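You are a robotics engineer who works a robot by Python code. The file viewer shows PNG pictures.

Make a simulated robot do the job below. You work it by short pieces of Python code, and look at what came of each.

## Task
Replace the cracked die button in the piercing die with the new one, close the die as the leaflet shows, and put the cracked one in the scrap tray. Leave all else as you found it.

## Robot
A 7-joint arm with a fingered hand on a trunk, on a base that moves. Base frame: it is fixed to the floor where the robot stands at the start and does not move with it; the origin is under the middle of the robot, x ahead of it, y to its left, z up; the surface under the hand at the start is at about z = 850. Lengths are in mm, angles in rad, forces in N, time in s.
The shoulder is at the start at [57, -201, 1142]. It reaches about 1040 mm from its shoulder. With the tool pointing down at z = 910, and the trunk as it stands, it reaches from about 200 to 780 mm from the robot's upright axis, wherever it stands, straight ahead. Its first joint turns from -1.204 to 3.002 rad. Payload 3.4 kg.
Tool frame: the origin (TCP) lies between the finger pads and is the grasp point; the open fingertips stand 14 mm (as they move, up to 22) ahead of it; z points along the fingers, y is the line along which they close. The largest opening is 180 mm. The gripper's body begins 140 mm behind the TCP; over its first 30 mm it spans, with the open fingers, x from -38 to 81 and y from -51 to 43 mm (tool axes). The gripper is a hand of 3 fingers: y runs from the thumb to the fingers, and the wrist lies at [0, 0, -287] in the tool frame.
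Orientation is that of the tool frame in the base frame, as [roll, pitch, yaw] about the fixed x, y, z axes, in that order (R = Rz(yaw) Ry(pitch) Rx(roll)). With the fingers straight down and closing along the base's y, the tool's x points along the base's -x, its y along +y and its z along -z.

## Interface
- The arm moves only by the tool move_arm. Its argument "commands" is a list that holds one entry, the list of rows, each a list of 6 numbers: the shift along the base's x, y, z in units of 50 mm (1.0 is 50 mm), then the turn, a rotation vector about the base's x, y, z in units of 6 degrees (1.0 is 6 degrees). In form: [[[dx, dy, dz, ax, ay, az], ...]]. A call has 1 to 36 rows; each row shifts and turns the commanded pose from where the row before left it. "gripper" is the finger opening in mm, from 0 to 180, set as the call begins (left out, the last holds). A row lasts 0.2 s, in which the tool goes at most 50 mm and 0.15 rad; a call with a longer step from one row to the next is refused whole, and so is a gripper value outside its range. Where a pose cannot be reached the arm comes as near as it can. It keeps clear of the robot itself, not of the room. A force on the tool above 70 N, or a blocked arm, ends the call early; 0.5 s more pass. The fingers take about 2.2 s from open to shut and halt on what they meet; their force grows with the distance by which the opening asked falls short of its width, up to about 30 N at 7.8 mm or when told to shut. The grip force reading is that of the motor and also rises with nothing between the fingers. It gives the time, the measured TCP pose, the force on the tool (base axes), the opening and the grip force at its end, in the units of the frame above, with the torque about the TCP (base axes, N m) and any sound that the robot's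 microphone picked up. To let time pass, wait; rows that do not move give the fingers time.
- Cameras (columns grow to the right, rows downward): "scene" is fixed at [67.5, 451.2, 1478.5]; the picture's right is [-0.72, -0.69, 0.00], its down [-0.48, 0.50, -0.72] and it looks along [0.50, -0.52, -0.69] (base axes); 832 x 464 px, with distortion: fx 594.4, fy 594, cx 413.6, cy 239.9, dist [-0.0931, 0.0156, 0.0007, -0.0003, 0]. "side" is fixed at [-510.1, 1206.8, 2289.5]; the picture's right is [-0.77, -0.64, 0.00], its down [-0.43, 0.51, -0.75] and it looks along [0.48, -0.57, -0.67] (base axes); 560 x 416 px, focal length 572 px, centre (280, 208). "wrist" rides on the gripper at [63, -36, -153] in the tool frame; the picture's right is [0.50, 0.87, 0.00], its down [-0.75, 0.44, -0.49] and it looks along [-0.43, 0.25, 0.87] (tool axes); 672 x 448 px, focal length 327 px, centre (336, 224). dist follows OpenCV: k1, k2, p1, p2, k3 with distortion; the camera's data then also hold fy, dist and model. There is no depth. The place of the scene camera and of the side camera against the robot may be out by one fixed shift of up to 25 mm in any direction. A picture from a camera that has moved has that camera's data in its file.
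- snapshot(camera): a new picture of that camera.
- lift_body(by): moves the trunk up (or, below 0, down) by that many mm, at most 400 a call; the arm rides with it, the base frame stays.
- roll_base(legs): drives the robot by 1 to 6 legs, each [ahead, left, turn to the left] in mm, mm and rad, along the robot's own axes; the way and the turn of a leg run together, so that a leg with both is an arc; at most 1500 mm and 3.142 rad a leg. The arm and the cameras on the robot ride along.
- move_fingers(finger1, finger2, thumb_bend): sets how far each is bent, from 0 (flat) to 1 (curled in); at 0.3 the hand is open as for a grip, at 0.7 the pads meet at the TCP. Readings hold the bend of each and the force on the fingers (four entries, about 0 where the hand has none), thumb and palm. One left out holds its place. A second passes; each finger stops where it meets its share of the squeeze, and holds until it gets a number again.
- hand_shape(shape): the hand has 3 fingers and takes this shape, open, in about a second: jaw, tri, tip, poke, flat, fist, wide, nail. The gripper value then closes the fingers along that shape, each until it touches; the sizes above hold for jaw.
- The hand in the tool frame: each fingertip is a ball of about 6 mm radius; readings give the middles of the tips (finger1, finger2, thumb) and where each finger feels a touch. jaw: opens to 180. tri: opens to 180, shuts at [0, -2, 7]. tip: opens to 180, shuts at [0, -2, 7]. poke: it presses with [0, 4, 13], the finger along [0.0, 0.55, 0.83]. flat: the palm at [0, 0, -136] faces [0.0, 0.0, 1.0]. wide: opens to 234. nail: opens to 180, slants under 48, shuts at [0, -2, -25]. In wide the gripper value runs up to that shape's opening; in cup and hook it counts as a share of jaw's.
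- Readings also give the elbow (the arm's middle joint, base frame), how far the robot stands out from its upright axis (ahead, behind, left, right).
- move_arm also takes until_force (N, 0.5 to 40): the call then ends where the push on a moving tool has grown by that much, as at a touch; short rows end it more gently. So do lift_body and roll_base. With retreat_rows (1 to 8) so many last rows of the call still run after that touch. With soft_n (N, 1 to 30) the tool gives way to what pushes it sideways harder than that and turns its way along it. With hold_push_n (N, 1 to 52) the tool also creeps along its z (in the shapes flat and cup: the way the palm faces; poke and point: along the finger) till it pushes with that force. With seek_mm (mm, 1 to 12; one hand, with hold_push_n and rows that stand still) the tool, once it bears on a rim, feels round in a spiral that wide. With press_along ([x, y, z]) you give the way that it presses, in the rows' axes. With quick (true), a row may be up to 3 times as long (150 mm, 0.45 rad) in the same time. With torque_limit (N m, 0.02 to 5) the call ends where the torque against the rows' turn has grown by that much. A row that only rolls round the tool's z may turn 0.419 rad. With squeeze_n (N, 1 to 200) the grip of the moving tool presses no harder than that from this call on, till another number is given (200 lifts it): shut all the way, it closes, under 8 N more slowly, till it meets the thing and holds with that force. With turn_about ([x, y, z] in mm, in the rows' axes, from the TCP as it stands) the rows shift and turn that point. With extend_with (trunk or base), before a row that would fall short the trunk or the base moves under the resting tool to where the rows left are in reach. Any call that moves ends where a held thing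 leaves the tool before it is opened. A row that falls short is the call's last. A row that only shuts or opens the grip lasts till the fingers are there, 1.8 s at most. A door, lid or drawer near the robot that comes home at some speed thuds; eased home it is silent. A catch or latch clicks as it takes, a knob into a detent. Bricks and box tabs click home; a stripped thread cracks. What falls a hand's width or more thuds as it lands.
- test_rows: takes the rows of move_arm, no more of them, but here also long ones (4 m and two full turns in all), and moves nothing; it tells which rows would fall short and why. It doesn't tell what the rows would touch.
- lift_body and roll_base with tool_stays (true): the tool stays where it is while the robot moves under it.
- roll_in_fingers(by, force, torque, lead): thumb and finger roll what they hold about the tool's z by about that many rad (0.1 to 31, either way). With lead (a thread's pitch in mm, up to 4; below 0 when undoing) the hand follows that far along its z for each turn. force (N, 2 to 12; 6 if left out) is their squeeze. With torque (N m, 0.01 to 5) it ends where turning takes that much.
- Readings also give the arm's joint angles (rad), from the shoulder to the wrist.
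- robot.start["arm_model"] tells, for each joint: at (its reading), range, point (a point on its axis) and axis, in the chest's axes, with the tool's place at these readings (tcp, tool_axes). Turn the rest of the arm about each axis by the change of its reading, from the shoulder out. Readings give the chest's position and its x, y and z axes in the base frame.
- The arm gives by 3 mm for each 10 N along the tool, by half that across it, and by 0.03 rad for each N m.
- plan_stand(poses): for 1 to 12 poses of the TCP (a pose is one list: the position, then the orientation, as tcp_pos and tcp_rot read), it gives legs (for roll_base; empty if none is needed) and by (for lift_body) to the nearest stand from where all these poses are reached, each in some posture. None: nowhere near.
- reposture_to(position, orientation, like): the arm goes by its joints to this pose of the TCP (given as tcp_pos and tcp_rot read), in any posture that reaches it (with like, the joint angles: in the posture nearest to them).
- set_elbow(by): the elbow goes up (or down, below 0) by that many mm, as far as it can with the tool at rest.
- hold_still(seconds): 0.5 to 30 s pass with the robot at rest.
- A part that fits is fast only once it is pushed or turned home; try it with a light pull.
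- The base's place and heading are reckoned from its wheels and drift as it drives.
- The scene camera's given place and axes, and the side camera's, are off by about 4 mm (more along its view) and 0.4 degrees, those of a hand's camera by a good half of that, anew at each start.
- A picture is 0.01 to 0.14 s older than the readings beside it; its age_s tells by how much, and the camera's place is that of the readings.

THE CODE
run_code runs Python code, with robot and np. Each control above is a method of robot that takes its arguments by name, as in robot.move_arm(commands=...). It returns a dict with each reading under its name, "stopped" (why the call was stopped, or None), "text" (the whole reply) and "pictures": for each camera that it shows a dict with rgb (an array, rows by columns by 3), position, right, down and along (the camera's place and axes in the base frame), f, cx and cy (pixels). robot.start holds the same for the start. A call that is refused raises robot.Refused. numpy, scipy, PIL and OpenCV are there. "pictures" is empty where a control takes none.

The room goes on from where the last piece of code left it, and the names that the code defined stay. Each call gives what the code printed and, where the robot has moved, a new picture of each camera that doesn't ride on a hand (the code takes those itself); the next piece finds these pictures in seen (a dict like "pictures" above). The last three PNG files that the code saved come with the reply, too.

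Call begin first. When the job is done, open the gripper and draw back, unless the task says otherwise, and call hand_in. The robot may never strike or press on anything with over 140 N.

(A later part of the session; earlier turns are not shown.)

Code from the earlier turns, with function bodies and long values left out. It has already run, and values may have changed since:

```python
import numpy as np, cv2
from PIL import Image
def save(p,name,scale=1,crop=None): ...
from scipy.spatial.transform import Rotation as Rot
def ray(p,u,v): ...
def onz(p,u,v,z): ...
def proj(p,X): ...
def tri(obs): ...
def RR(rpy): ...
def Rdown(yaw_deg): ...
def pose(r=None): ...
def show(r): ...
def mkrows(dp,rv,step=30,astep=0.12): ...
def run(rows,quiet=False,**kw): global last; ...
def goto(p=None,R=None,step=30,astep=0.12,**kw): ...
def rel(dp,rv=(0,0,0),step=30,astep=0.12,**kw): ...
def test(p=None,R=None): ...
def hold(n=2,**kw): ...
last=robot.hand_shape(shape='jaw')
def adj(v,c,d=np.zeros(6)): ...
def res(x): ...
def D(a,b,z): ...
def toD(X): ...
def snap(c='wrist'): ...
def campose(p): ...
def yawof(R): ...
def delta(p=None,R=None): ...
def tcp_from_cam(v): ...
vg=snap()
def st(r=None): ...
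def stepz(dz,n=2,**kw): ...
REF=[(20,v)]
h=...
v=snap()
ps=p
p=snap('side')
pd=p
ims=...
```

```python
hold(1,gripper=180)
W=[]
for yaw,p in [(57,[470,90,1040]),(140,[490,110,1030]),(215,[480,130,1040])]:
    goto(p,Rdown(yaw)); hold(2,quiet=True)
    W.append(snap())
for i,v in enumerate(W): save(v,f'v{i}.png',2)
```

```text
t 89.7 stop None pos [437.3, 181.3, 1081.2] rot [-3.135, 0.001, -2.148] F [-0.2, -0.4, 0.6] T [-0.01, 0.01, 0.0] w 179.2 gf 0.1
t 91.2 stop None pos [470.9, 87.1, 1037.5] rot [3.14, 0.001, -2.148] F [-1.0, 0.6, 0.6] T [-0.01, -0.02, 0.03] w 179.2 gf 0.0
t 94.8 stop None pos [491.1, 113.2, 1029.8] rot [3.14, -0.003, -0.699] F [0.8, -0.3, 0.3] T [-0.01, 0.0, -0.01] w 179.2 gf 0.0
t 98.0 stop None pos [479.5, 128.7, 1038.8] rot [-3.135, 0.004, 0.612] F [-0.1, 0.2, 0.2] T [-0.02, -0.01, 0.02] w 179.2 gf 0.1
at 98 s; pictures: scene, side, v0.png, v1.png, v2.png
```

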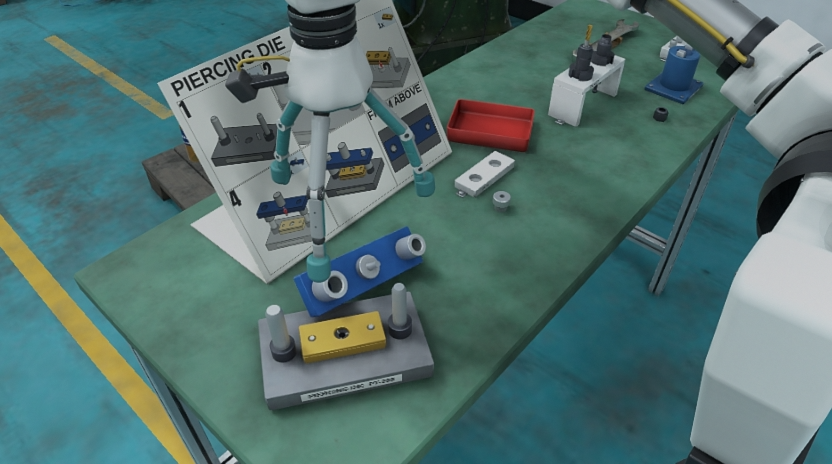

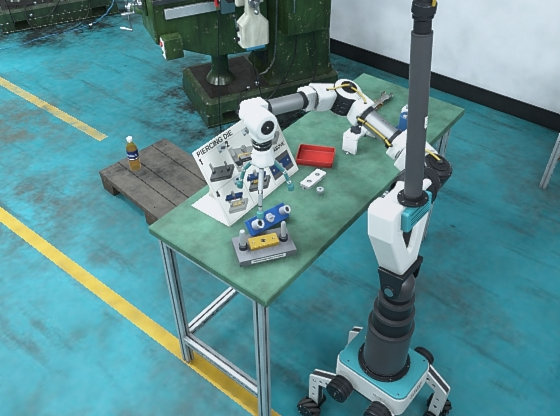

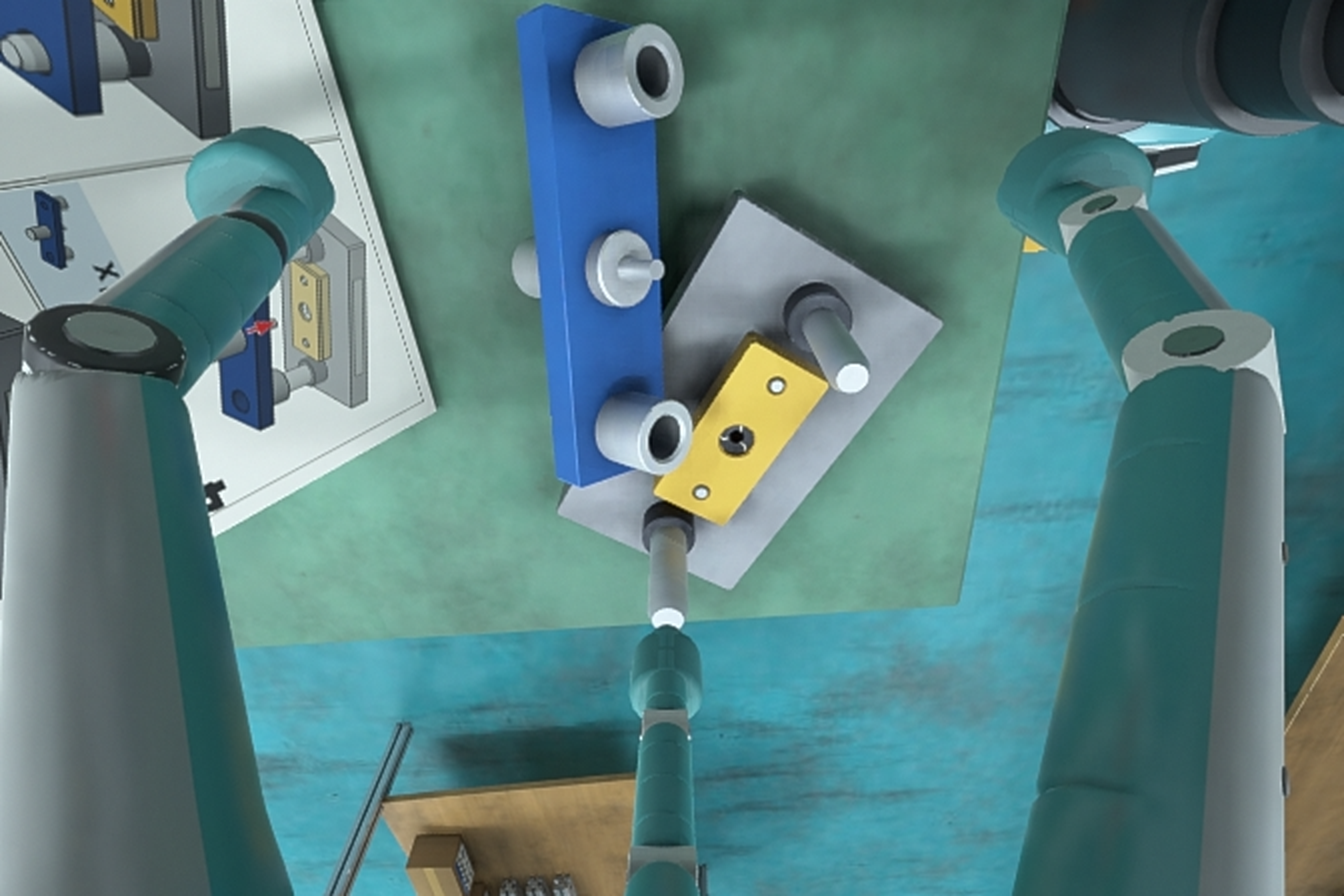

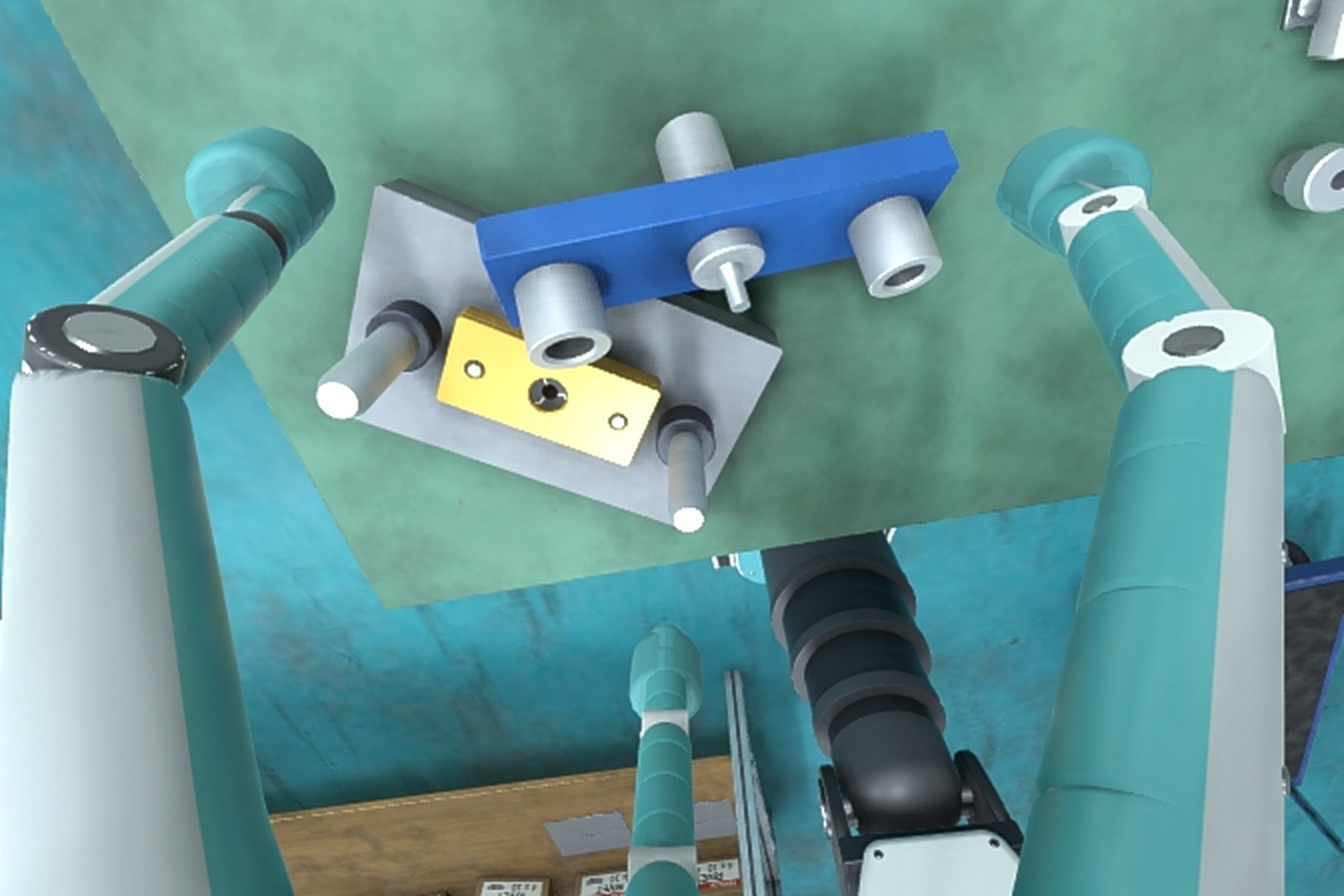

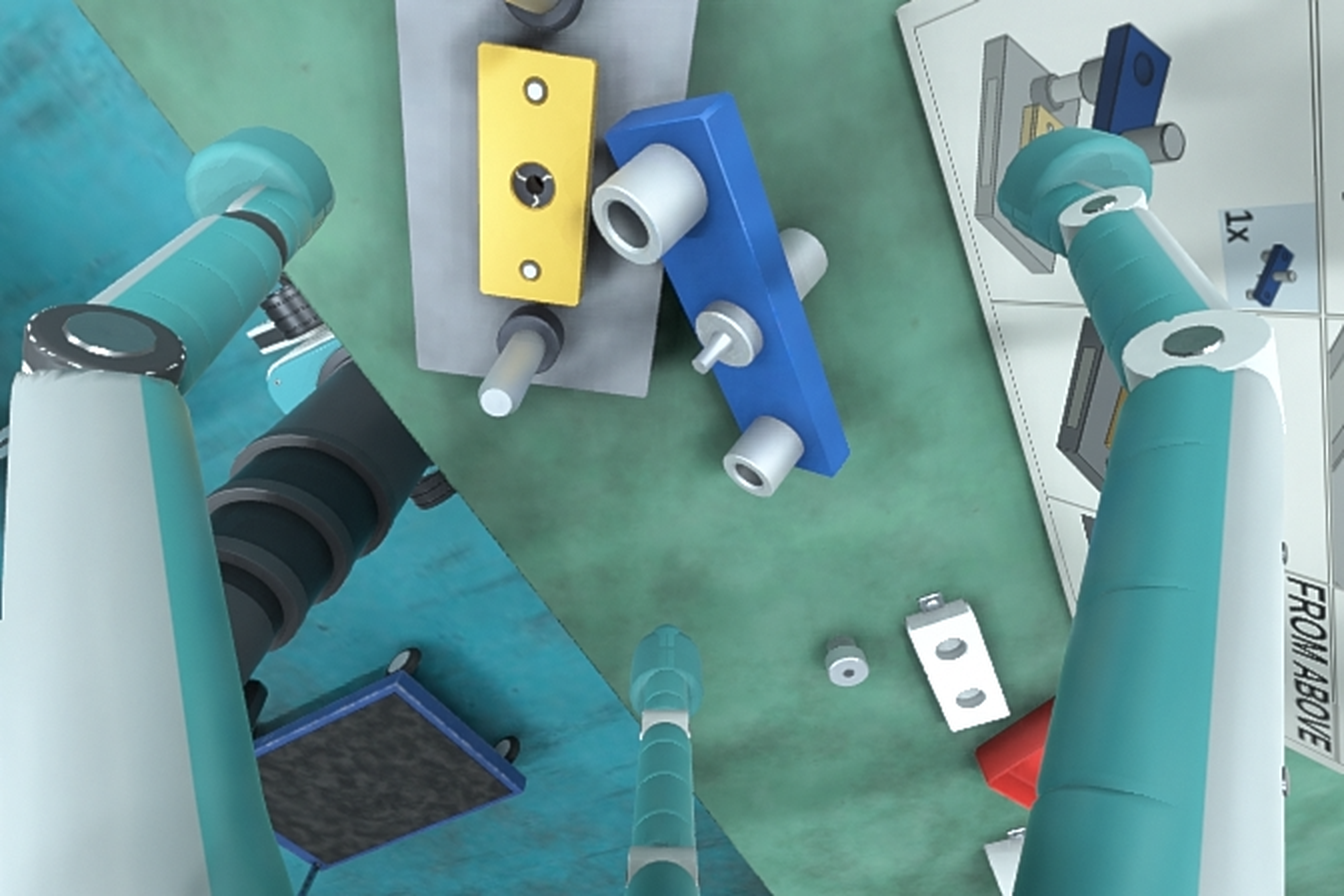

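```python
ob=[dict(bL=(666,436),bR=(653,72),pu=(657,270),RhU=(546,5),RhT=(518,16),LhU=(580,486),LhT=(557,476),dL=(702,492),dR=(777,386),pR=(853,377),sRF=(829,385),sLF=(722,525),sLB=(654,491),sRB=(753,342),bRF=(943,324),bLF=(731,590),bLB=(557,511),bRB=(741,197),hole=(736,440)),
dict(bL=(570,348),bR=(905,276),pu=(740,306),LhT=(477,219),LhU=(485,260),RhT=(943,129),RhU=(959,168),LlU=(513,326),dL=(474,369),dR=(618,422),pR=(688,519),pL=(338,399),sRF=(627,466),sLF=(437,399),sLB=(459,316),sRB=(660,391),bLB=(377,186),bRB=(783,349),hole=(547,394)),
dict(bL=(627,224),bR=(749,473),pu=(701,366),LhT=(731,93),LhU=(706,116),RhT=(850,454),RhU=(834,477),LlU=(606,136),dL=(535,91),dR=(530,271),pR=(497,402),sLF=(479,43),sLB=(596,58),sRF=(480,293),sRB=(578,306),bRF=(419,368),bRB=(646,397),hole=(533,185))]
Q={}
for n in sorted(set().union(*ob)):
    o=[(W[i],ob[i][n][0]/2,ob[i][n][1]/2) for i in range(3) if n in ob[i]]
    if len(o)>1:
        Q[n],e=tri(o); print(n,Q[n],e,toD(Q[n]))
X=Q['bL']-Q['bR']+Q['LhU']-Q['RhU']+Q['LhT']-Q['RhT']; X/=np.linalg.norm(X); print('X',X,np.linalg.norm(Q['bL']-Q['bR']))
Y=Q['LhU']-Q['LlU']; Y-=X*(X@Y); print(np.linalg.norm(Y)); Y/=np.linalg.norm(Y); Z=np.cross(X,Y); print(Y,Z)
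c=(Q['bL']+Q['bR'])/2
for n in ['pu','LhU','LhT','RhU','RhT','LlU']: print(n,np.array([X,Y,Z])@(Q[n]-c))
```

```text
LhT [528.24 179.3  922.53] [0.5, 0.9, 0.6] [ 47.05  76.43 922.53]
LhU [515.8  176.99 935.92] [0.3, 1.4, 1.6] [ 38.39  67.22 935.92]
LlU [477.73 185.59 898.88] [0.5, 0.5] [ 25.06  30.53 898.88]
RhT [523.44  -8.68 883.78] [0.4, 0.8, 0.6] [-113.73  173.95  883.78]
RhU [510.16 -10.44 896.98] [0.4, 1.5, 1.6] [-122.38  163.73  896.98]
bL [474.46 155.54 930.96] [0.3, 0.8, 0.7] [ -2.    44.02 930.96]
bLB [542.97 231.83 876.19] [0.5, 0.5] [ 99.21  60.45 876.19]
bR [471.34  13.16 901.9 ] [0.5, 1.5, 1.3] [-123.5   118.31  901.9 ]
bRB [435.57  64.24 874.42] [0.2, 0.6, 0.5] [-99.84  60.61 874.42]
bRF [335.35 129.15 875.07] [0.2, 0.2] [-99.36 -58.79 875.07]
dL [458.59 212.09 892.09] [0.1, 0.5, 0.4] [ 37.01   0.11 892.09]
dR [419.61 150.55 893.37] [0.2, 0.7, 0.6] [-35.83   0.55 893.37]
hole [439.5  181.61 890.91] [0.5, 0.6, 0.3] [  1.05   0.51 890.91]
pR [399.92 119.75 956.  ] [0.2, 0.6, 0.7] [-72.38   0.63 956.  ]
pu [474.67  84.58 916.34] [0.2, 0.7, 0.9] [-61.6   82.52 916.34]
sLB [485.02 211.65 889.73] [0.2, 1.4, 1.6] [ 50.93  22.59 889.73]
sLF [447.35 235.06 892.23] [0.9, 1.0, 0.7] [ 50.27 -21.76 892.23]
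sRB [431.69 127.06 892.67] [0.0, 0.3, 0.3] [-49.07  23.41 892.67]
sRF [393.67 151.5  893.22] [0.4, 0.5, 0.3] [-49.05 -21.79 893.22]
X [0.03 0.98 0.2 ] 145.35210126385115
53.810902713079116
[ 0.71 -0.16  0.69] [ 0.71  0.13 -0.7 ]
pu [0.26 1.15 1.34]
LhU [95.74 28.91 28.31]
LhT [95.62 28.12 46.71]
RhU [-95.77  28.19  28.  ]
RhT [-96.38  28.21  46.8 ]
LlU [ 95.71 -24.9   28.31]
at 98 s; pictures: none, as the robot has not moved
```

```python
goto([420,20,1030],Rdown(140),gripper=30)
goto([380,-70,930],Rdown(90))
goto([380,-70,885],Rdown(90))
r=rel([0,0,-30],step=2,until_force=2)
hold(3,quiet=True); print(last['text'])
p=snap('scene'); u,v=proj(p,last['tcp_pos'])[0]; save(p,'s.png',8,(int(u-50),int(v-70),int(u+50),int(v+30)))
for i in range(2):
    stepz(-1.5,1); print(last['fingertips'],last.get('touch'))
rel([0,0,20])
```

```text
t 101.2 stop None pos [421.1, 21.9, 1030.7] rot [3.141, 0.002, -0.692] F [0.3, -0.3, -0.2] T [0.0, -0.01, -0.01] w 30.5 gf 0.1
t 103.3 stop None pos [380.2, -70.4, 930.5] rot [3.136, 0.002, -1.575] F [-0.3, 0.2, 0.1] T [-0.02, -0.01, 0.02] w 30.0 gf 0.1
t 104.9 stop None pos [377.2, -70.4, 884.4] rot [3.139, -0.006, -1.569] F [-0.8, 0.2, 1.1] T [0.01, 0.01, 0.02] w 30.0 gf 0.1
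t 108.1 stop stopped in row 14: the force on the tool changed by as much as was asked; the commanded pose now lies on the row's line, as far along as the tool got pos [380.3, -70.3, 864.4] rot [3.139, -0.004, -1.569] F [0.6, -0.3, 1.0] T [-0.01, -0.01, 0.0] w 30.9 gf 0.1
time: 108.8
tcp_pos: [379.9, -69.9, 864.4]
tcp_rot: [3.141, -0.006, -1.569]
force: [0.3, -0.2, -0.6]
mean force: [0.03, -0.06, -0.05]
torque: [0.0, -0.03, -0.06]
gripper_width: 31.0
grip_force: 0.0
shape: jaw
bend: [0.63, 0.63, 0.63]
finger forces: [0.0, 0.0, 0.1, 0.1, 0.1, 0.1]
fingertips: [[18.6, 10.7, 6.7], [-18.9, 10.7, 6.9], [-0.2, -20.5, 6.5]]
joint angles: [1.995, 0.651, -1.918, 2.15, -1.447, 1.318, 1.438]
elbow: [367.1, -410.1, 1241.4]
joints allow a turn about the tool's z of: [1.571, -4.363]
trunk travel left (down, up): [-260.0, 282.0]
robot x, y, heading: [-3.5, -1.5, 0.005]
stands out: [489.0, 255.0, 238.0, 492.0]
chest position: [37.1, -3.1, 1153.7]
chest axes: [[0.9933, 0.0004, -0.1152], [0.0, 1.0, 0.0036], [0.1152, -0.0035, 0.9933]]
pos [379.6, -68.7, 865.0] rot [3.141, -0.003, -1.569] mF [0.7, -0.18, 1.79] T [0.05, 0.07, -0.01] w 30.7 ff [0.8, 3.0, 0.0, 0.0, 0.0, 0.1] None 
[[18.6, 10.7, 6.7], [-18.1, 10.5, 7.6], [-0.2, -20.5, 6.5]] [[18.9, 10.9, 14.2], [-17.7, 10.3, 14.2], None]
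pos [379.3, -68.6, 864.9] rot [3.141, 0.001, -1.569] mF [0.08, 0.39, 7.19] T [0.05, 0.09, 0.0] w 30.5 ff [1.7, 5.5, 0.0, 0.0, 0.3, 0.1] None 
[[18.0, 11.0, 7.2], [-18.1, 10.5, 7.6], [-0.2, -20.5, 6.5]] [[19.1, 10.3, 14.2], [-17.9, 10.3, 14.2], None]
t 112.3 stop None pos [379.4, -69.1, 881.0] rot [-3.141, -0.003, -1.569] F [0.6, 0.4, -0.5] T [-0.01, 0.01, 0.04] w 31.2 gf 0.1
at 112 s; pictures: scene, side, s.png
```

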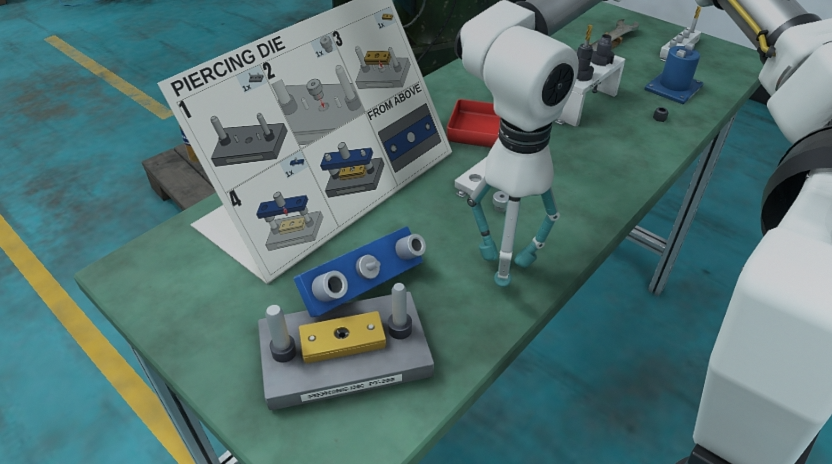

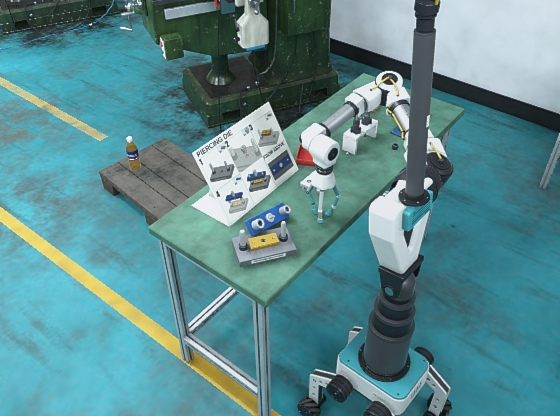

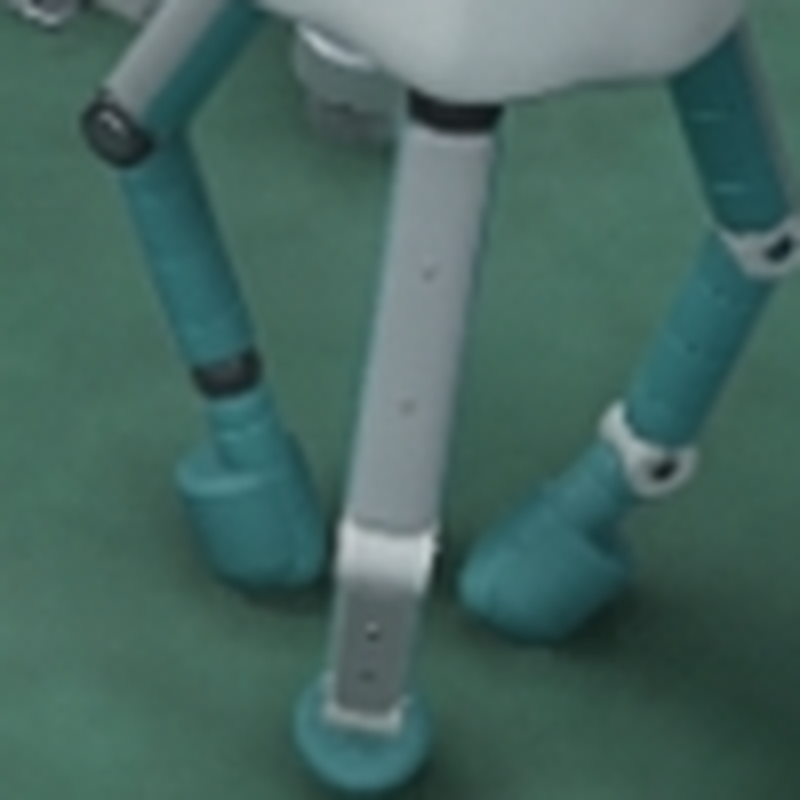

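```python
goto([400,-20,1020],Rdown(130),gripper=180)
goto([501,111,1020],Rdown(180))
hold(2,quiet=True)
goto([501,111,960],Rdown(180),step=15)
r=goto([501,111,913],Rdown(180),step=6,until_force=3)
hold(2); print(last['stands out'],last['joint angles'])
v=snap(); save(v,'w0.png',2)
p=snap('scene'); save(p,'s.png',4,(220,150,480,420))
```

```text
t 114.1 stop None pos [401.7, -22.8, 1019.7] rot [3.14, -0.002, -0.873] F [-1.1, -0.6, 0.7] T [-0.01, -0.05, -0.01] w 180.1 gf 0.0
t 116.3 stop None pos [497.6, 110.8, 1020.4] rot [-3.141, 0.002, -0.005] F [-0.1, 1.3, 0.3] T [0.03, -0.01, -0.02] w 180.1 gf 0.0
t 118.4 stop None pos [505.1, 111.7, 958.8] rot [-3.142, 0.001, 0.004] F [-1.1, -0.7, 0.0] T [0.01, -0.01, -0.03] w 180.1 gf 0.1
t 120.8 stop None pos [499.7, 112.3, 912.7] rot [-3.142, 0.001, 0.004] F [0.5, 0.1, 0.2] T [0.04, 0.0, -0.03] w 180.1 gf 0.1
t 121.3 stop None pos [499.6, 112.4, 912.6] rot [-3.142, 0.001, 0.004] F [-0.3, 0.0, 0.0] T [0.02, 0.01, -0.05] w 180.1 gf 0.0
[609.0, 255.0, 238.0, 307.0] [1.887, 0.176, -1.676, 1.492, -1.375, 1.517, -0.274]
at 121 s; pictures: scene, side, w0.png, s.png
```

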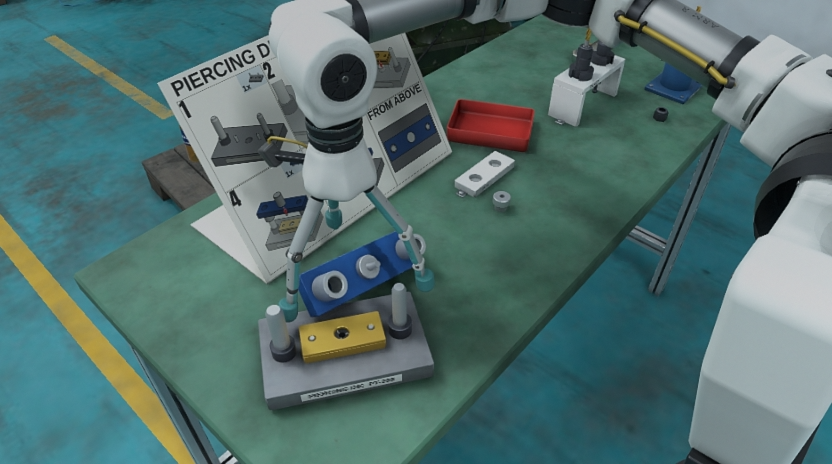

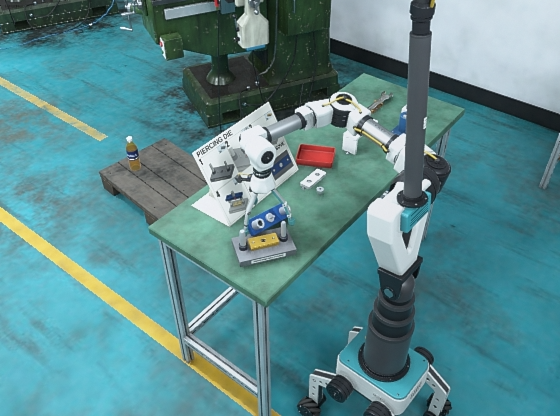

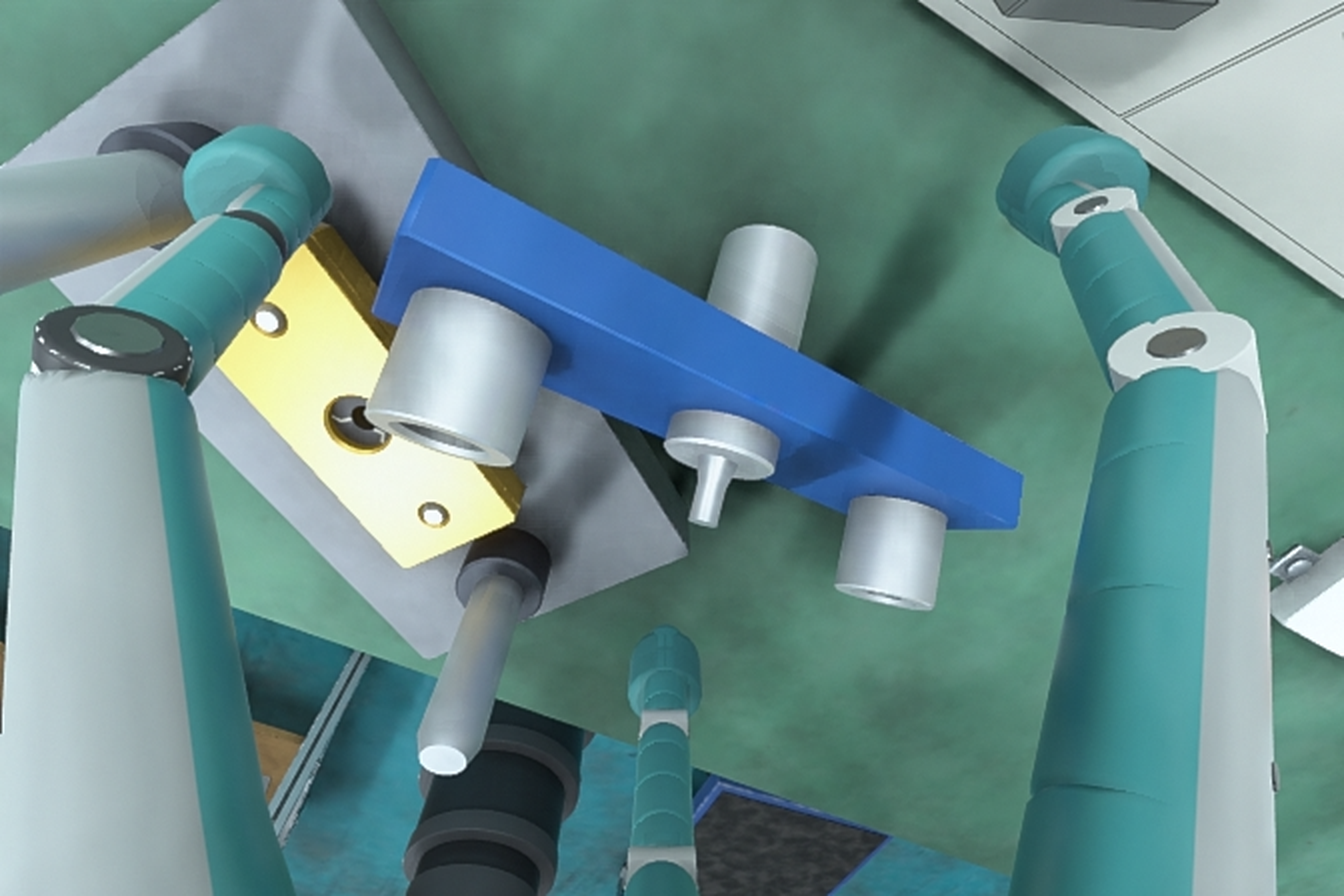

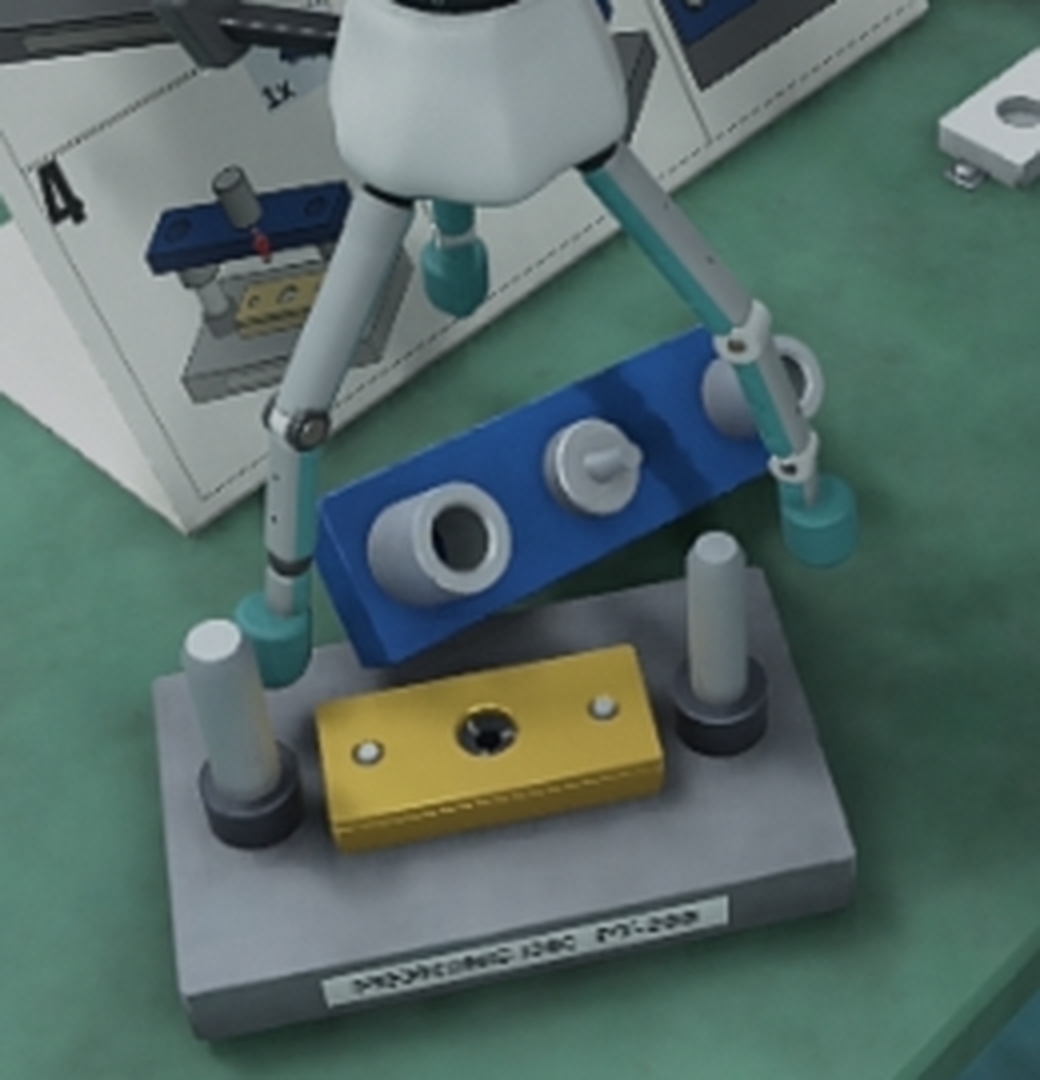

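```python
EST=[np.array([500.5,111.8,912.8]),Rdown(180)@Rot.from_rotvec([0,0,-0.002]).as_matrix()]; NE=[3.]
def upd(dp,rv,r,reset=False):
    pm,Rm=pose(r)
    if r['stopped'] or reset:
        pe=EST[0]; 
        # keep what is known across the row's line
        if np.linalg.norm(dp)>1e-6 and not reset:
            u=dp/np.linalg.norm(dp); pe=pe+u*((pm-pe)@u); pe=pe+0.3*(pm-pe)
            Re=EST[1] if np.linalg.norm(rv)<0.02 else Rm
        else: pe=pm; Re=Rm
        EST[0]=pe; EST[1]=Re; NE[0]=2.; return
    pe=EST[0]+dp; Re=Rot.from_rotvec(rv).as_matrix()@EST[1]
    if np.linalg.norm(dp)+np.linalg.norm(rv)<1e-9: return
    g=max(0.2,1/(NE[0]+1)); NE[0]+=1
    if np.linalg.norm(pm-pe)>6: g=1; NE[0]=1; print('!! pose off by',pm-pe)
    e=Rot.from_matrix(Rm@Re.T).as_rotvec(); gr=g
    if np.linalg.norm(e)>0.03: gr=1; print('!! rot off by',e)
    EST[0]=pe+g*(pm-pe); EST[1]=Rot.from_rotvec(gr*e).as_matrix()@Re
class Halt(Exception): pass
def run(rows,quiet=False,**kw):
    global last
    rows=[[float(x) for x in r] for r in rows]
    for i in range(0,len(rows),36):
        ch=np.array(rows[i:i+36])
        last=robot.move_arm(commands=[rows[i:i+36]],**kw)
        Rr=Rot.identity()
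        for q in ch: Rr=Rot.from_rotvec(q[3:]*np.radians(6))*Rr
        upd(ch[:,:3].sum(0)*50,Rr.as_rotvec(),last,reset=any(k in kw for k in('soft_n','hold_push_n','turn_about')))
        if last['stopped']: break
    if not quiet: show(last)
    if last['stopped'] and 'as much as was asked' not in last['stopped'] and 'seek_mm' not in kw: 
        show(last); raise Halt(last['stopped'])
    return last
def show(r):
    print('t',r['time'],'pos',r['tcp_pos'],'est',EST[0].round(1),'F',r.get('mean force',r['force']),'T',r['torque'],'w',r['gripper_width'],'ff',[r['finger forces'][i] for i in (0,1,4)],('STOP '+r['stopped'][:60]) if r['stopped'] else '',[l for l in r['text'].split('\n') if 'sound' in l or 'heard' in l])
def delta(p=None,R=None):
    p0,R0=EST
    dp=np.zeros(3) if p is None else np.array(p,float)-p0
    rv=np.zeros(3) if R is None else Rot.from_matrix(R@R0.T).as_rotvec()
    j7=last['joint angles'][6]-rv[2]
    if abs(j7)>3.3: raise Exception('wrist limit: turn the other way')
    return dp,rv
def look(crop=(220,150,480,420),sc=4):
    global v,ps
    v=snap(); save(v,'w0.png',2)
    ps=snap('scene'); save(ps,'s.png',sc,crop)
rel([0,-25,-1],step=3,until_force=12)
rel([0,-20,-3],step=3,until_force=12)
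hold(3); print(last['fingertips'],last.get('touch'))
look()
```

```text
t 123.6 pos [499.5, 89.0, 913.2] est [500.2  87.4 912.2] F [-0.6, 2.3, -0.4] T [-0.03, -0.02, -0.03] w 180.1 ff [0.1, 0.0, 1.9]  []
t 125.7 pos [498.8, 67.4, 910.0] est [500.   67.4 909.3] F [1.6, 1.9, -0.2] T [-0.03, 0.0, -0.14] w 180.1 ff [0.0, 0.0, 2.3]  []
t 126.4 pos [498.6, 67.1, 910.1] est [500.   67.4 909.3] F [1.01, 2.36, 0.12] T [0.01, 0.02, -0.05] w 179.5 ff [0.0, 0.0, 1.7]  []
[[84.5, 48.4, 7.9], [-82.7, 47.7, 7.8], [-0.3, -94.9, 7.7]] [None, None, [0.7, -88.0, -0.3]]
at 126 s; pictures: scene, side, w0.png, s.png
```

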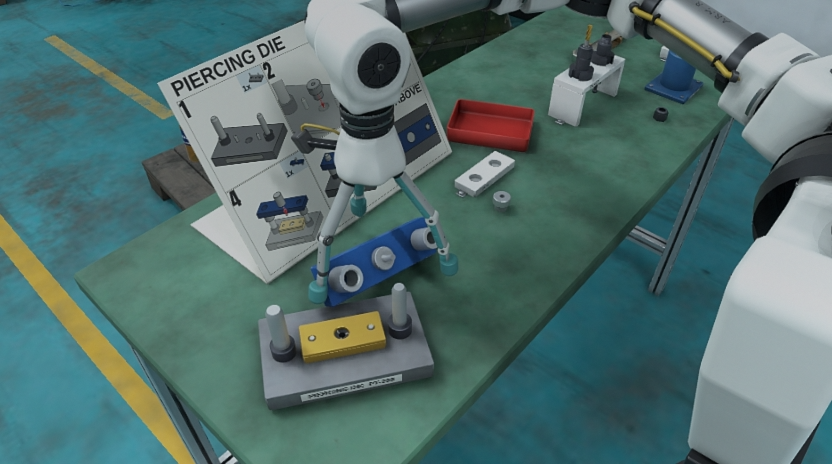

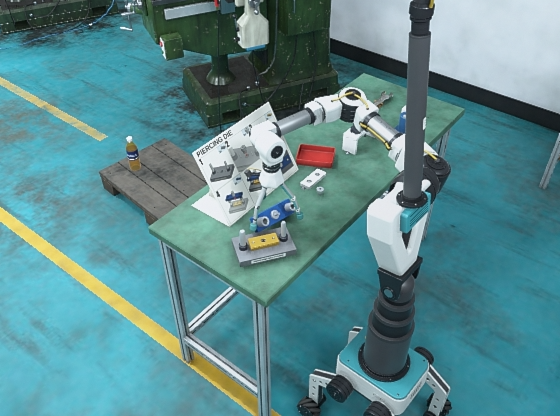

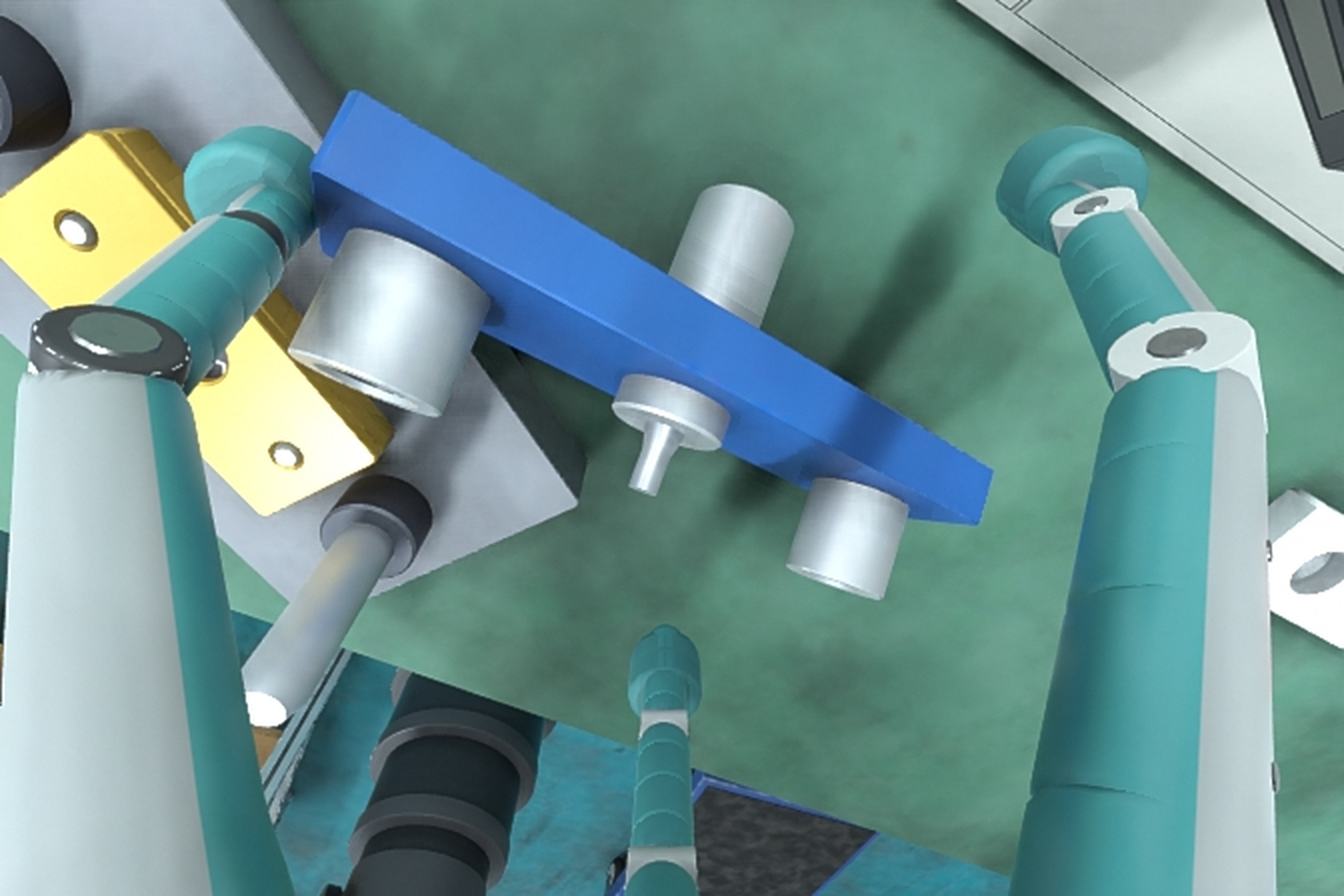

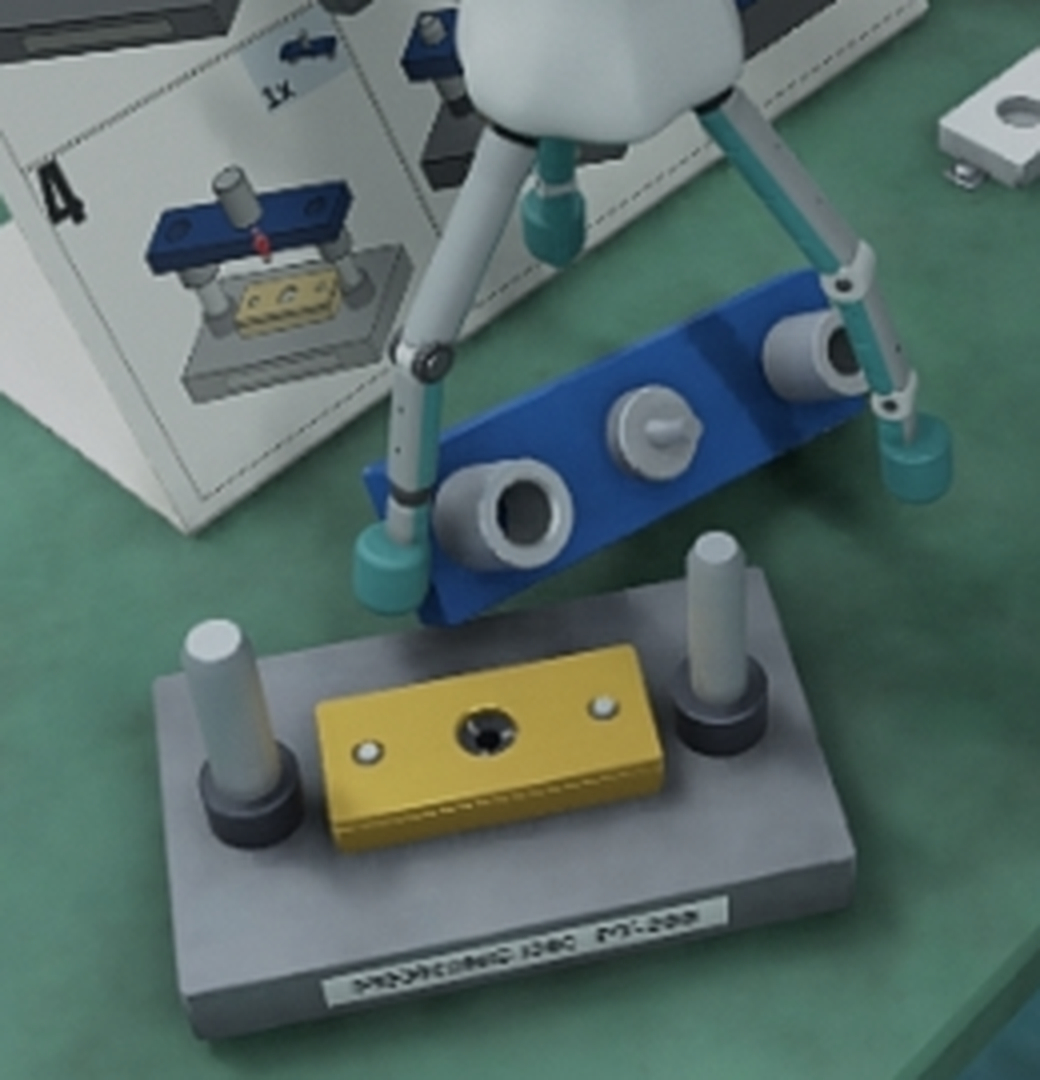

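```python
rel([0,-20,-8],step=2,until_force=12)
rel([0,-15,-3],step=1.5,until_force=12)
hold(3); print(last['fingertips'],last.get('touch'))
look((260,150,520,420))
```

```text
t 129.3 pos [498.7, 48.7, 903.0] est [499.7  47.6 901.7] F [1.0, 2.5, -0.1] T [0.08, -0.02, -0.03] w 180.1 ff [0.0, 0.1, 2.0]  []
t 132.4 pos [498.2, 34.8, 901.0] est [499.4  33.1 899.1] F [0.7, 4.2, 4.8] T [0.47, 0.03, 0.01] w 180.0 ff [0.0, 0.0, 6.0]  []
t 133.1 pos [498.2, 34.8, 901.0] est [499.4  33.1 899.1] F [-0.09, 3.97, 4.42] T [0.45, 0.0, -0.02] w 180.0 ff [0.1, 0.0, 6.0]  []
[[84.5, 48.4, 7.9], [-82.7, 47.7, 7.8], [-0.5, -97.2, 7.0]] [None, None, [-1.1, -94.3, 10.3]]
at 133 s; pictures: scene, side, w0.png, s.png
```

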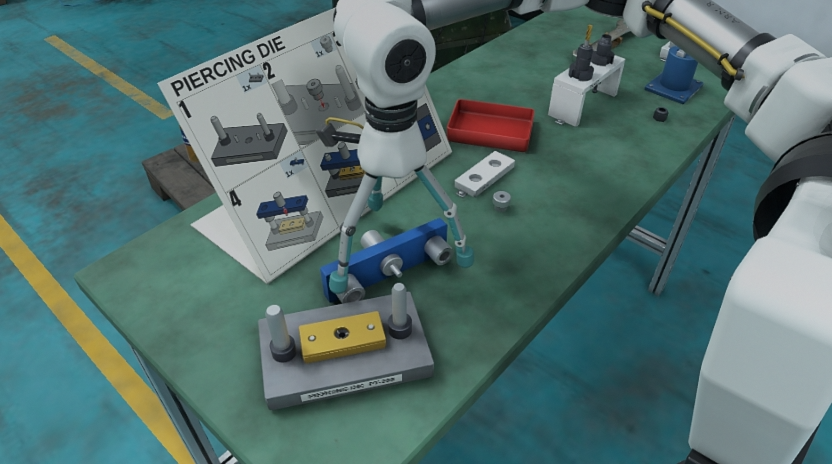

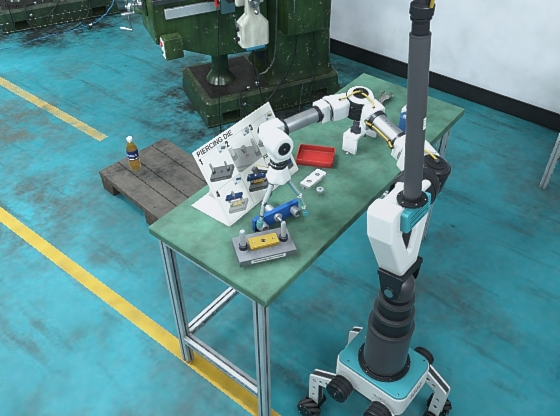

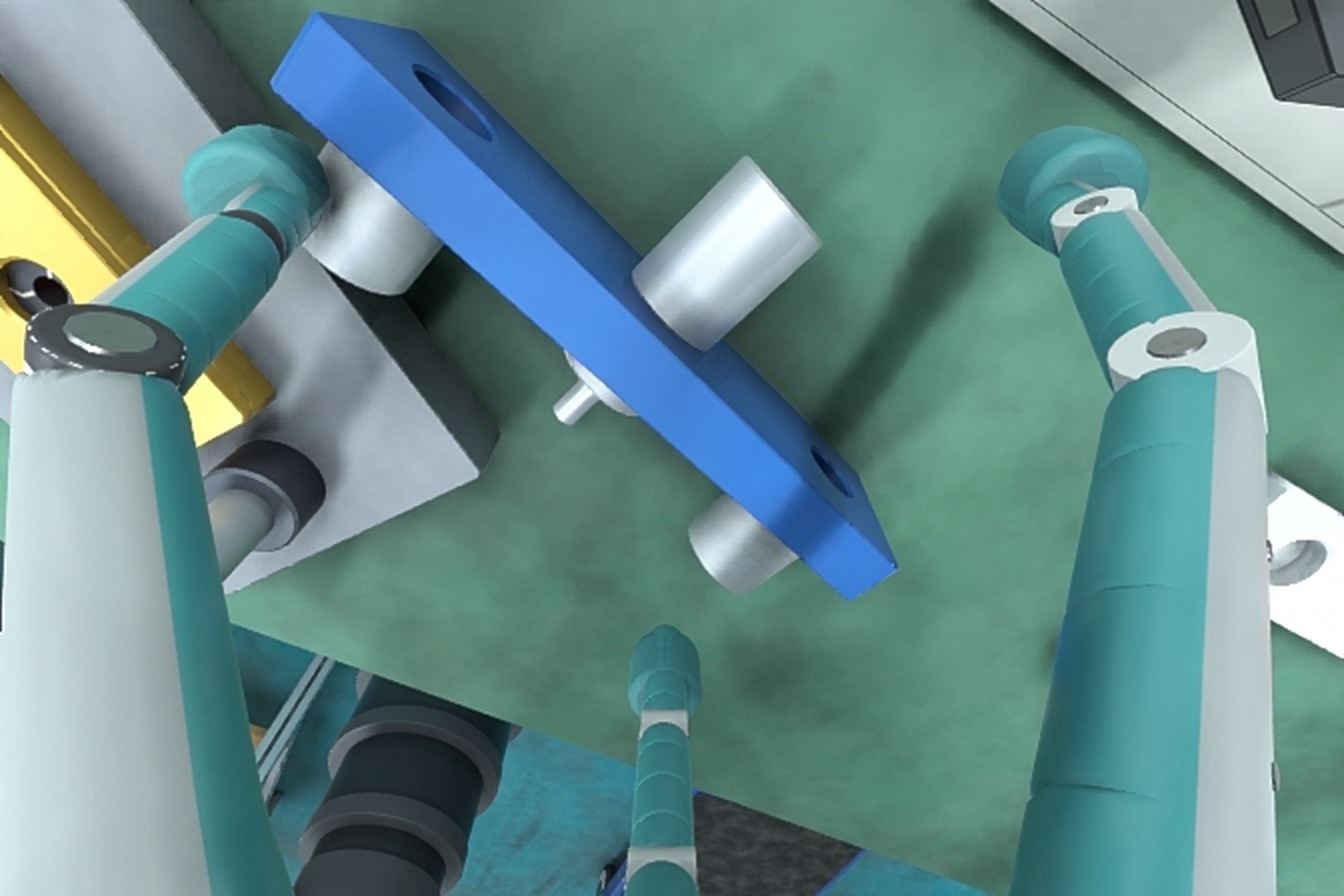

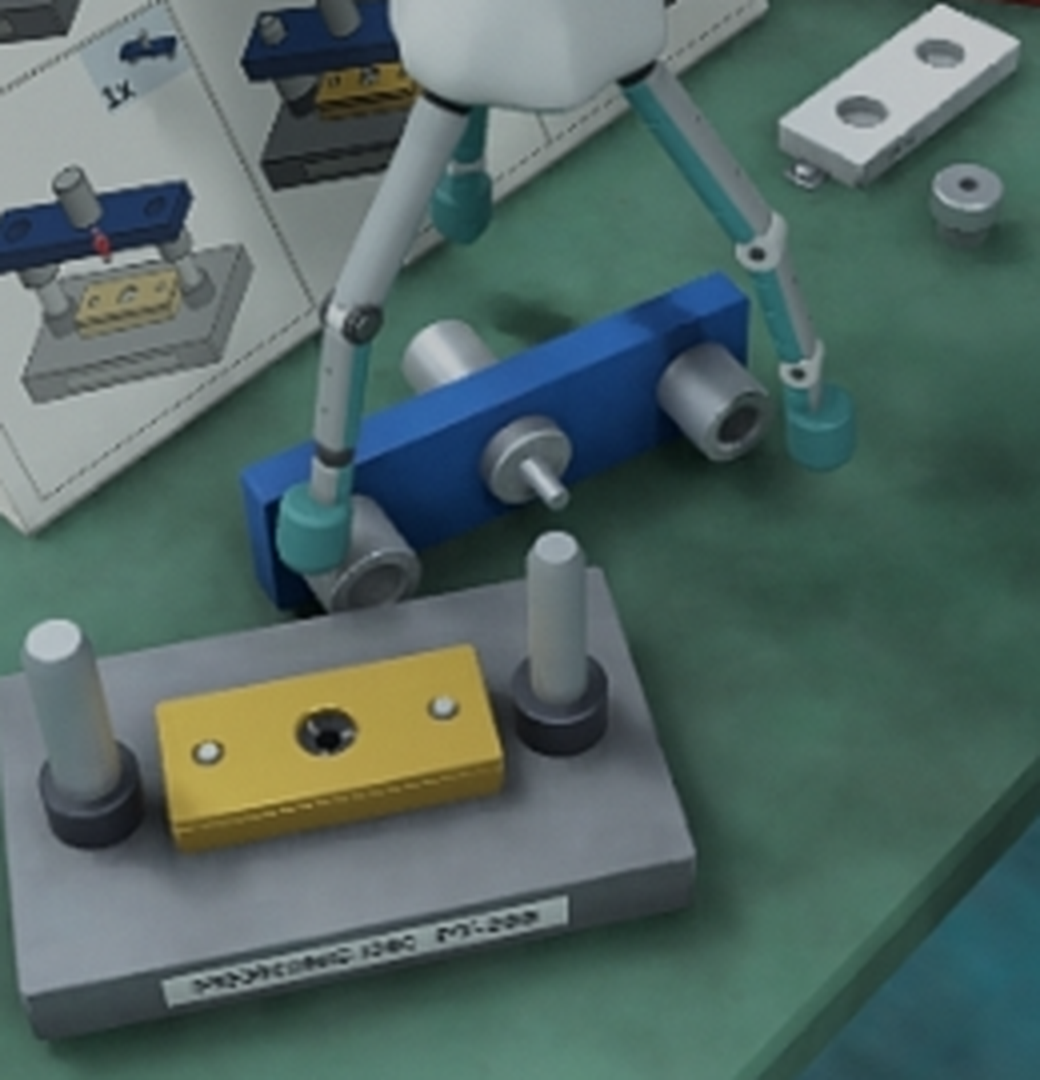

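```python
rel([0,3,12],step=4)
rel([0,0,100],step=20)
hold(2,quiet=True); W=[snap()]
goto([470,20,1010],Rdown(250)); hold(2,quiet=True); W.append(snap())
for i,v in enumerate(W): save(v,f'v{i}.png',2)
```

```text
t 134.4 pos [497.5, 35.1, 910.8] est [499.   35.9 911.1] F [0.4, 0.7, -1.0] T [0.02, -0.01, 0.0] w 180.1 ff [0.1, 0.0, 0.0]  []
t 136.1 pos [497.9, 35.9, 1011.4] est [ 498.8   35.9 1011.1] F [-0.7, 0.1, -1.0] T [0.0, 0.05, -0.05] w 180.1 ff [0.0, 0.1, 0.0]  []
t 139.4 pos [470.5, 20.7, 1011.3] est [ 470.1   20.1 1010.3] F [1.0, 0.1, -0.1] T [0.0, 0.0, 0.02] w 180.1 ff [0.1, 0.0, 0.1]  []
at 140 s; pictures: scene, side, v0.png, v1.png
```

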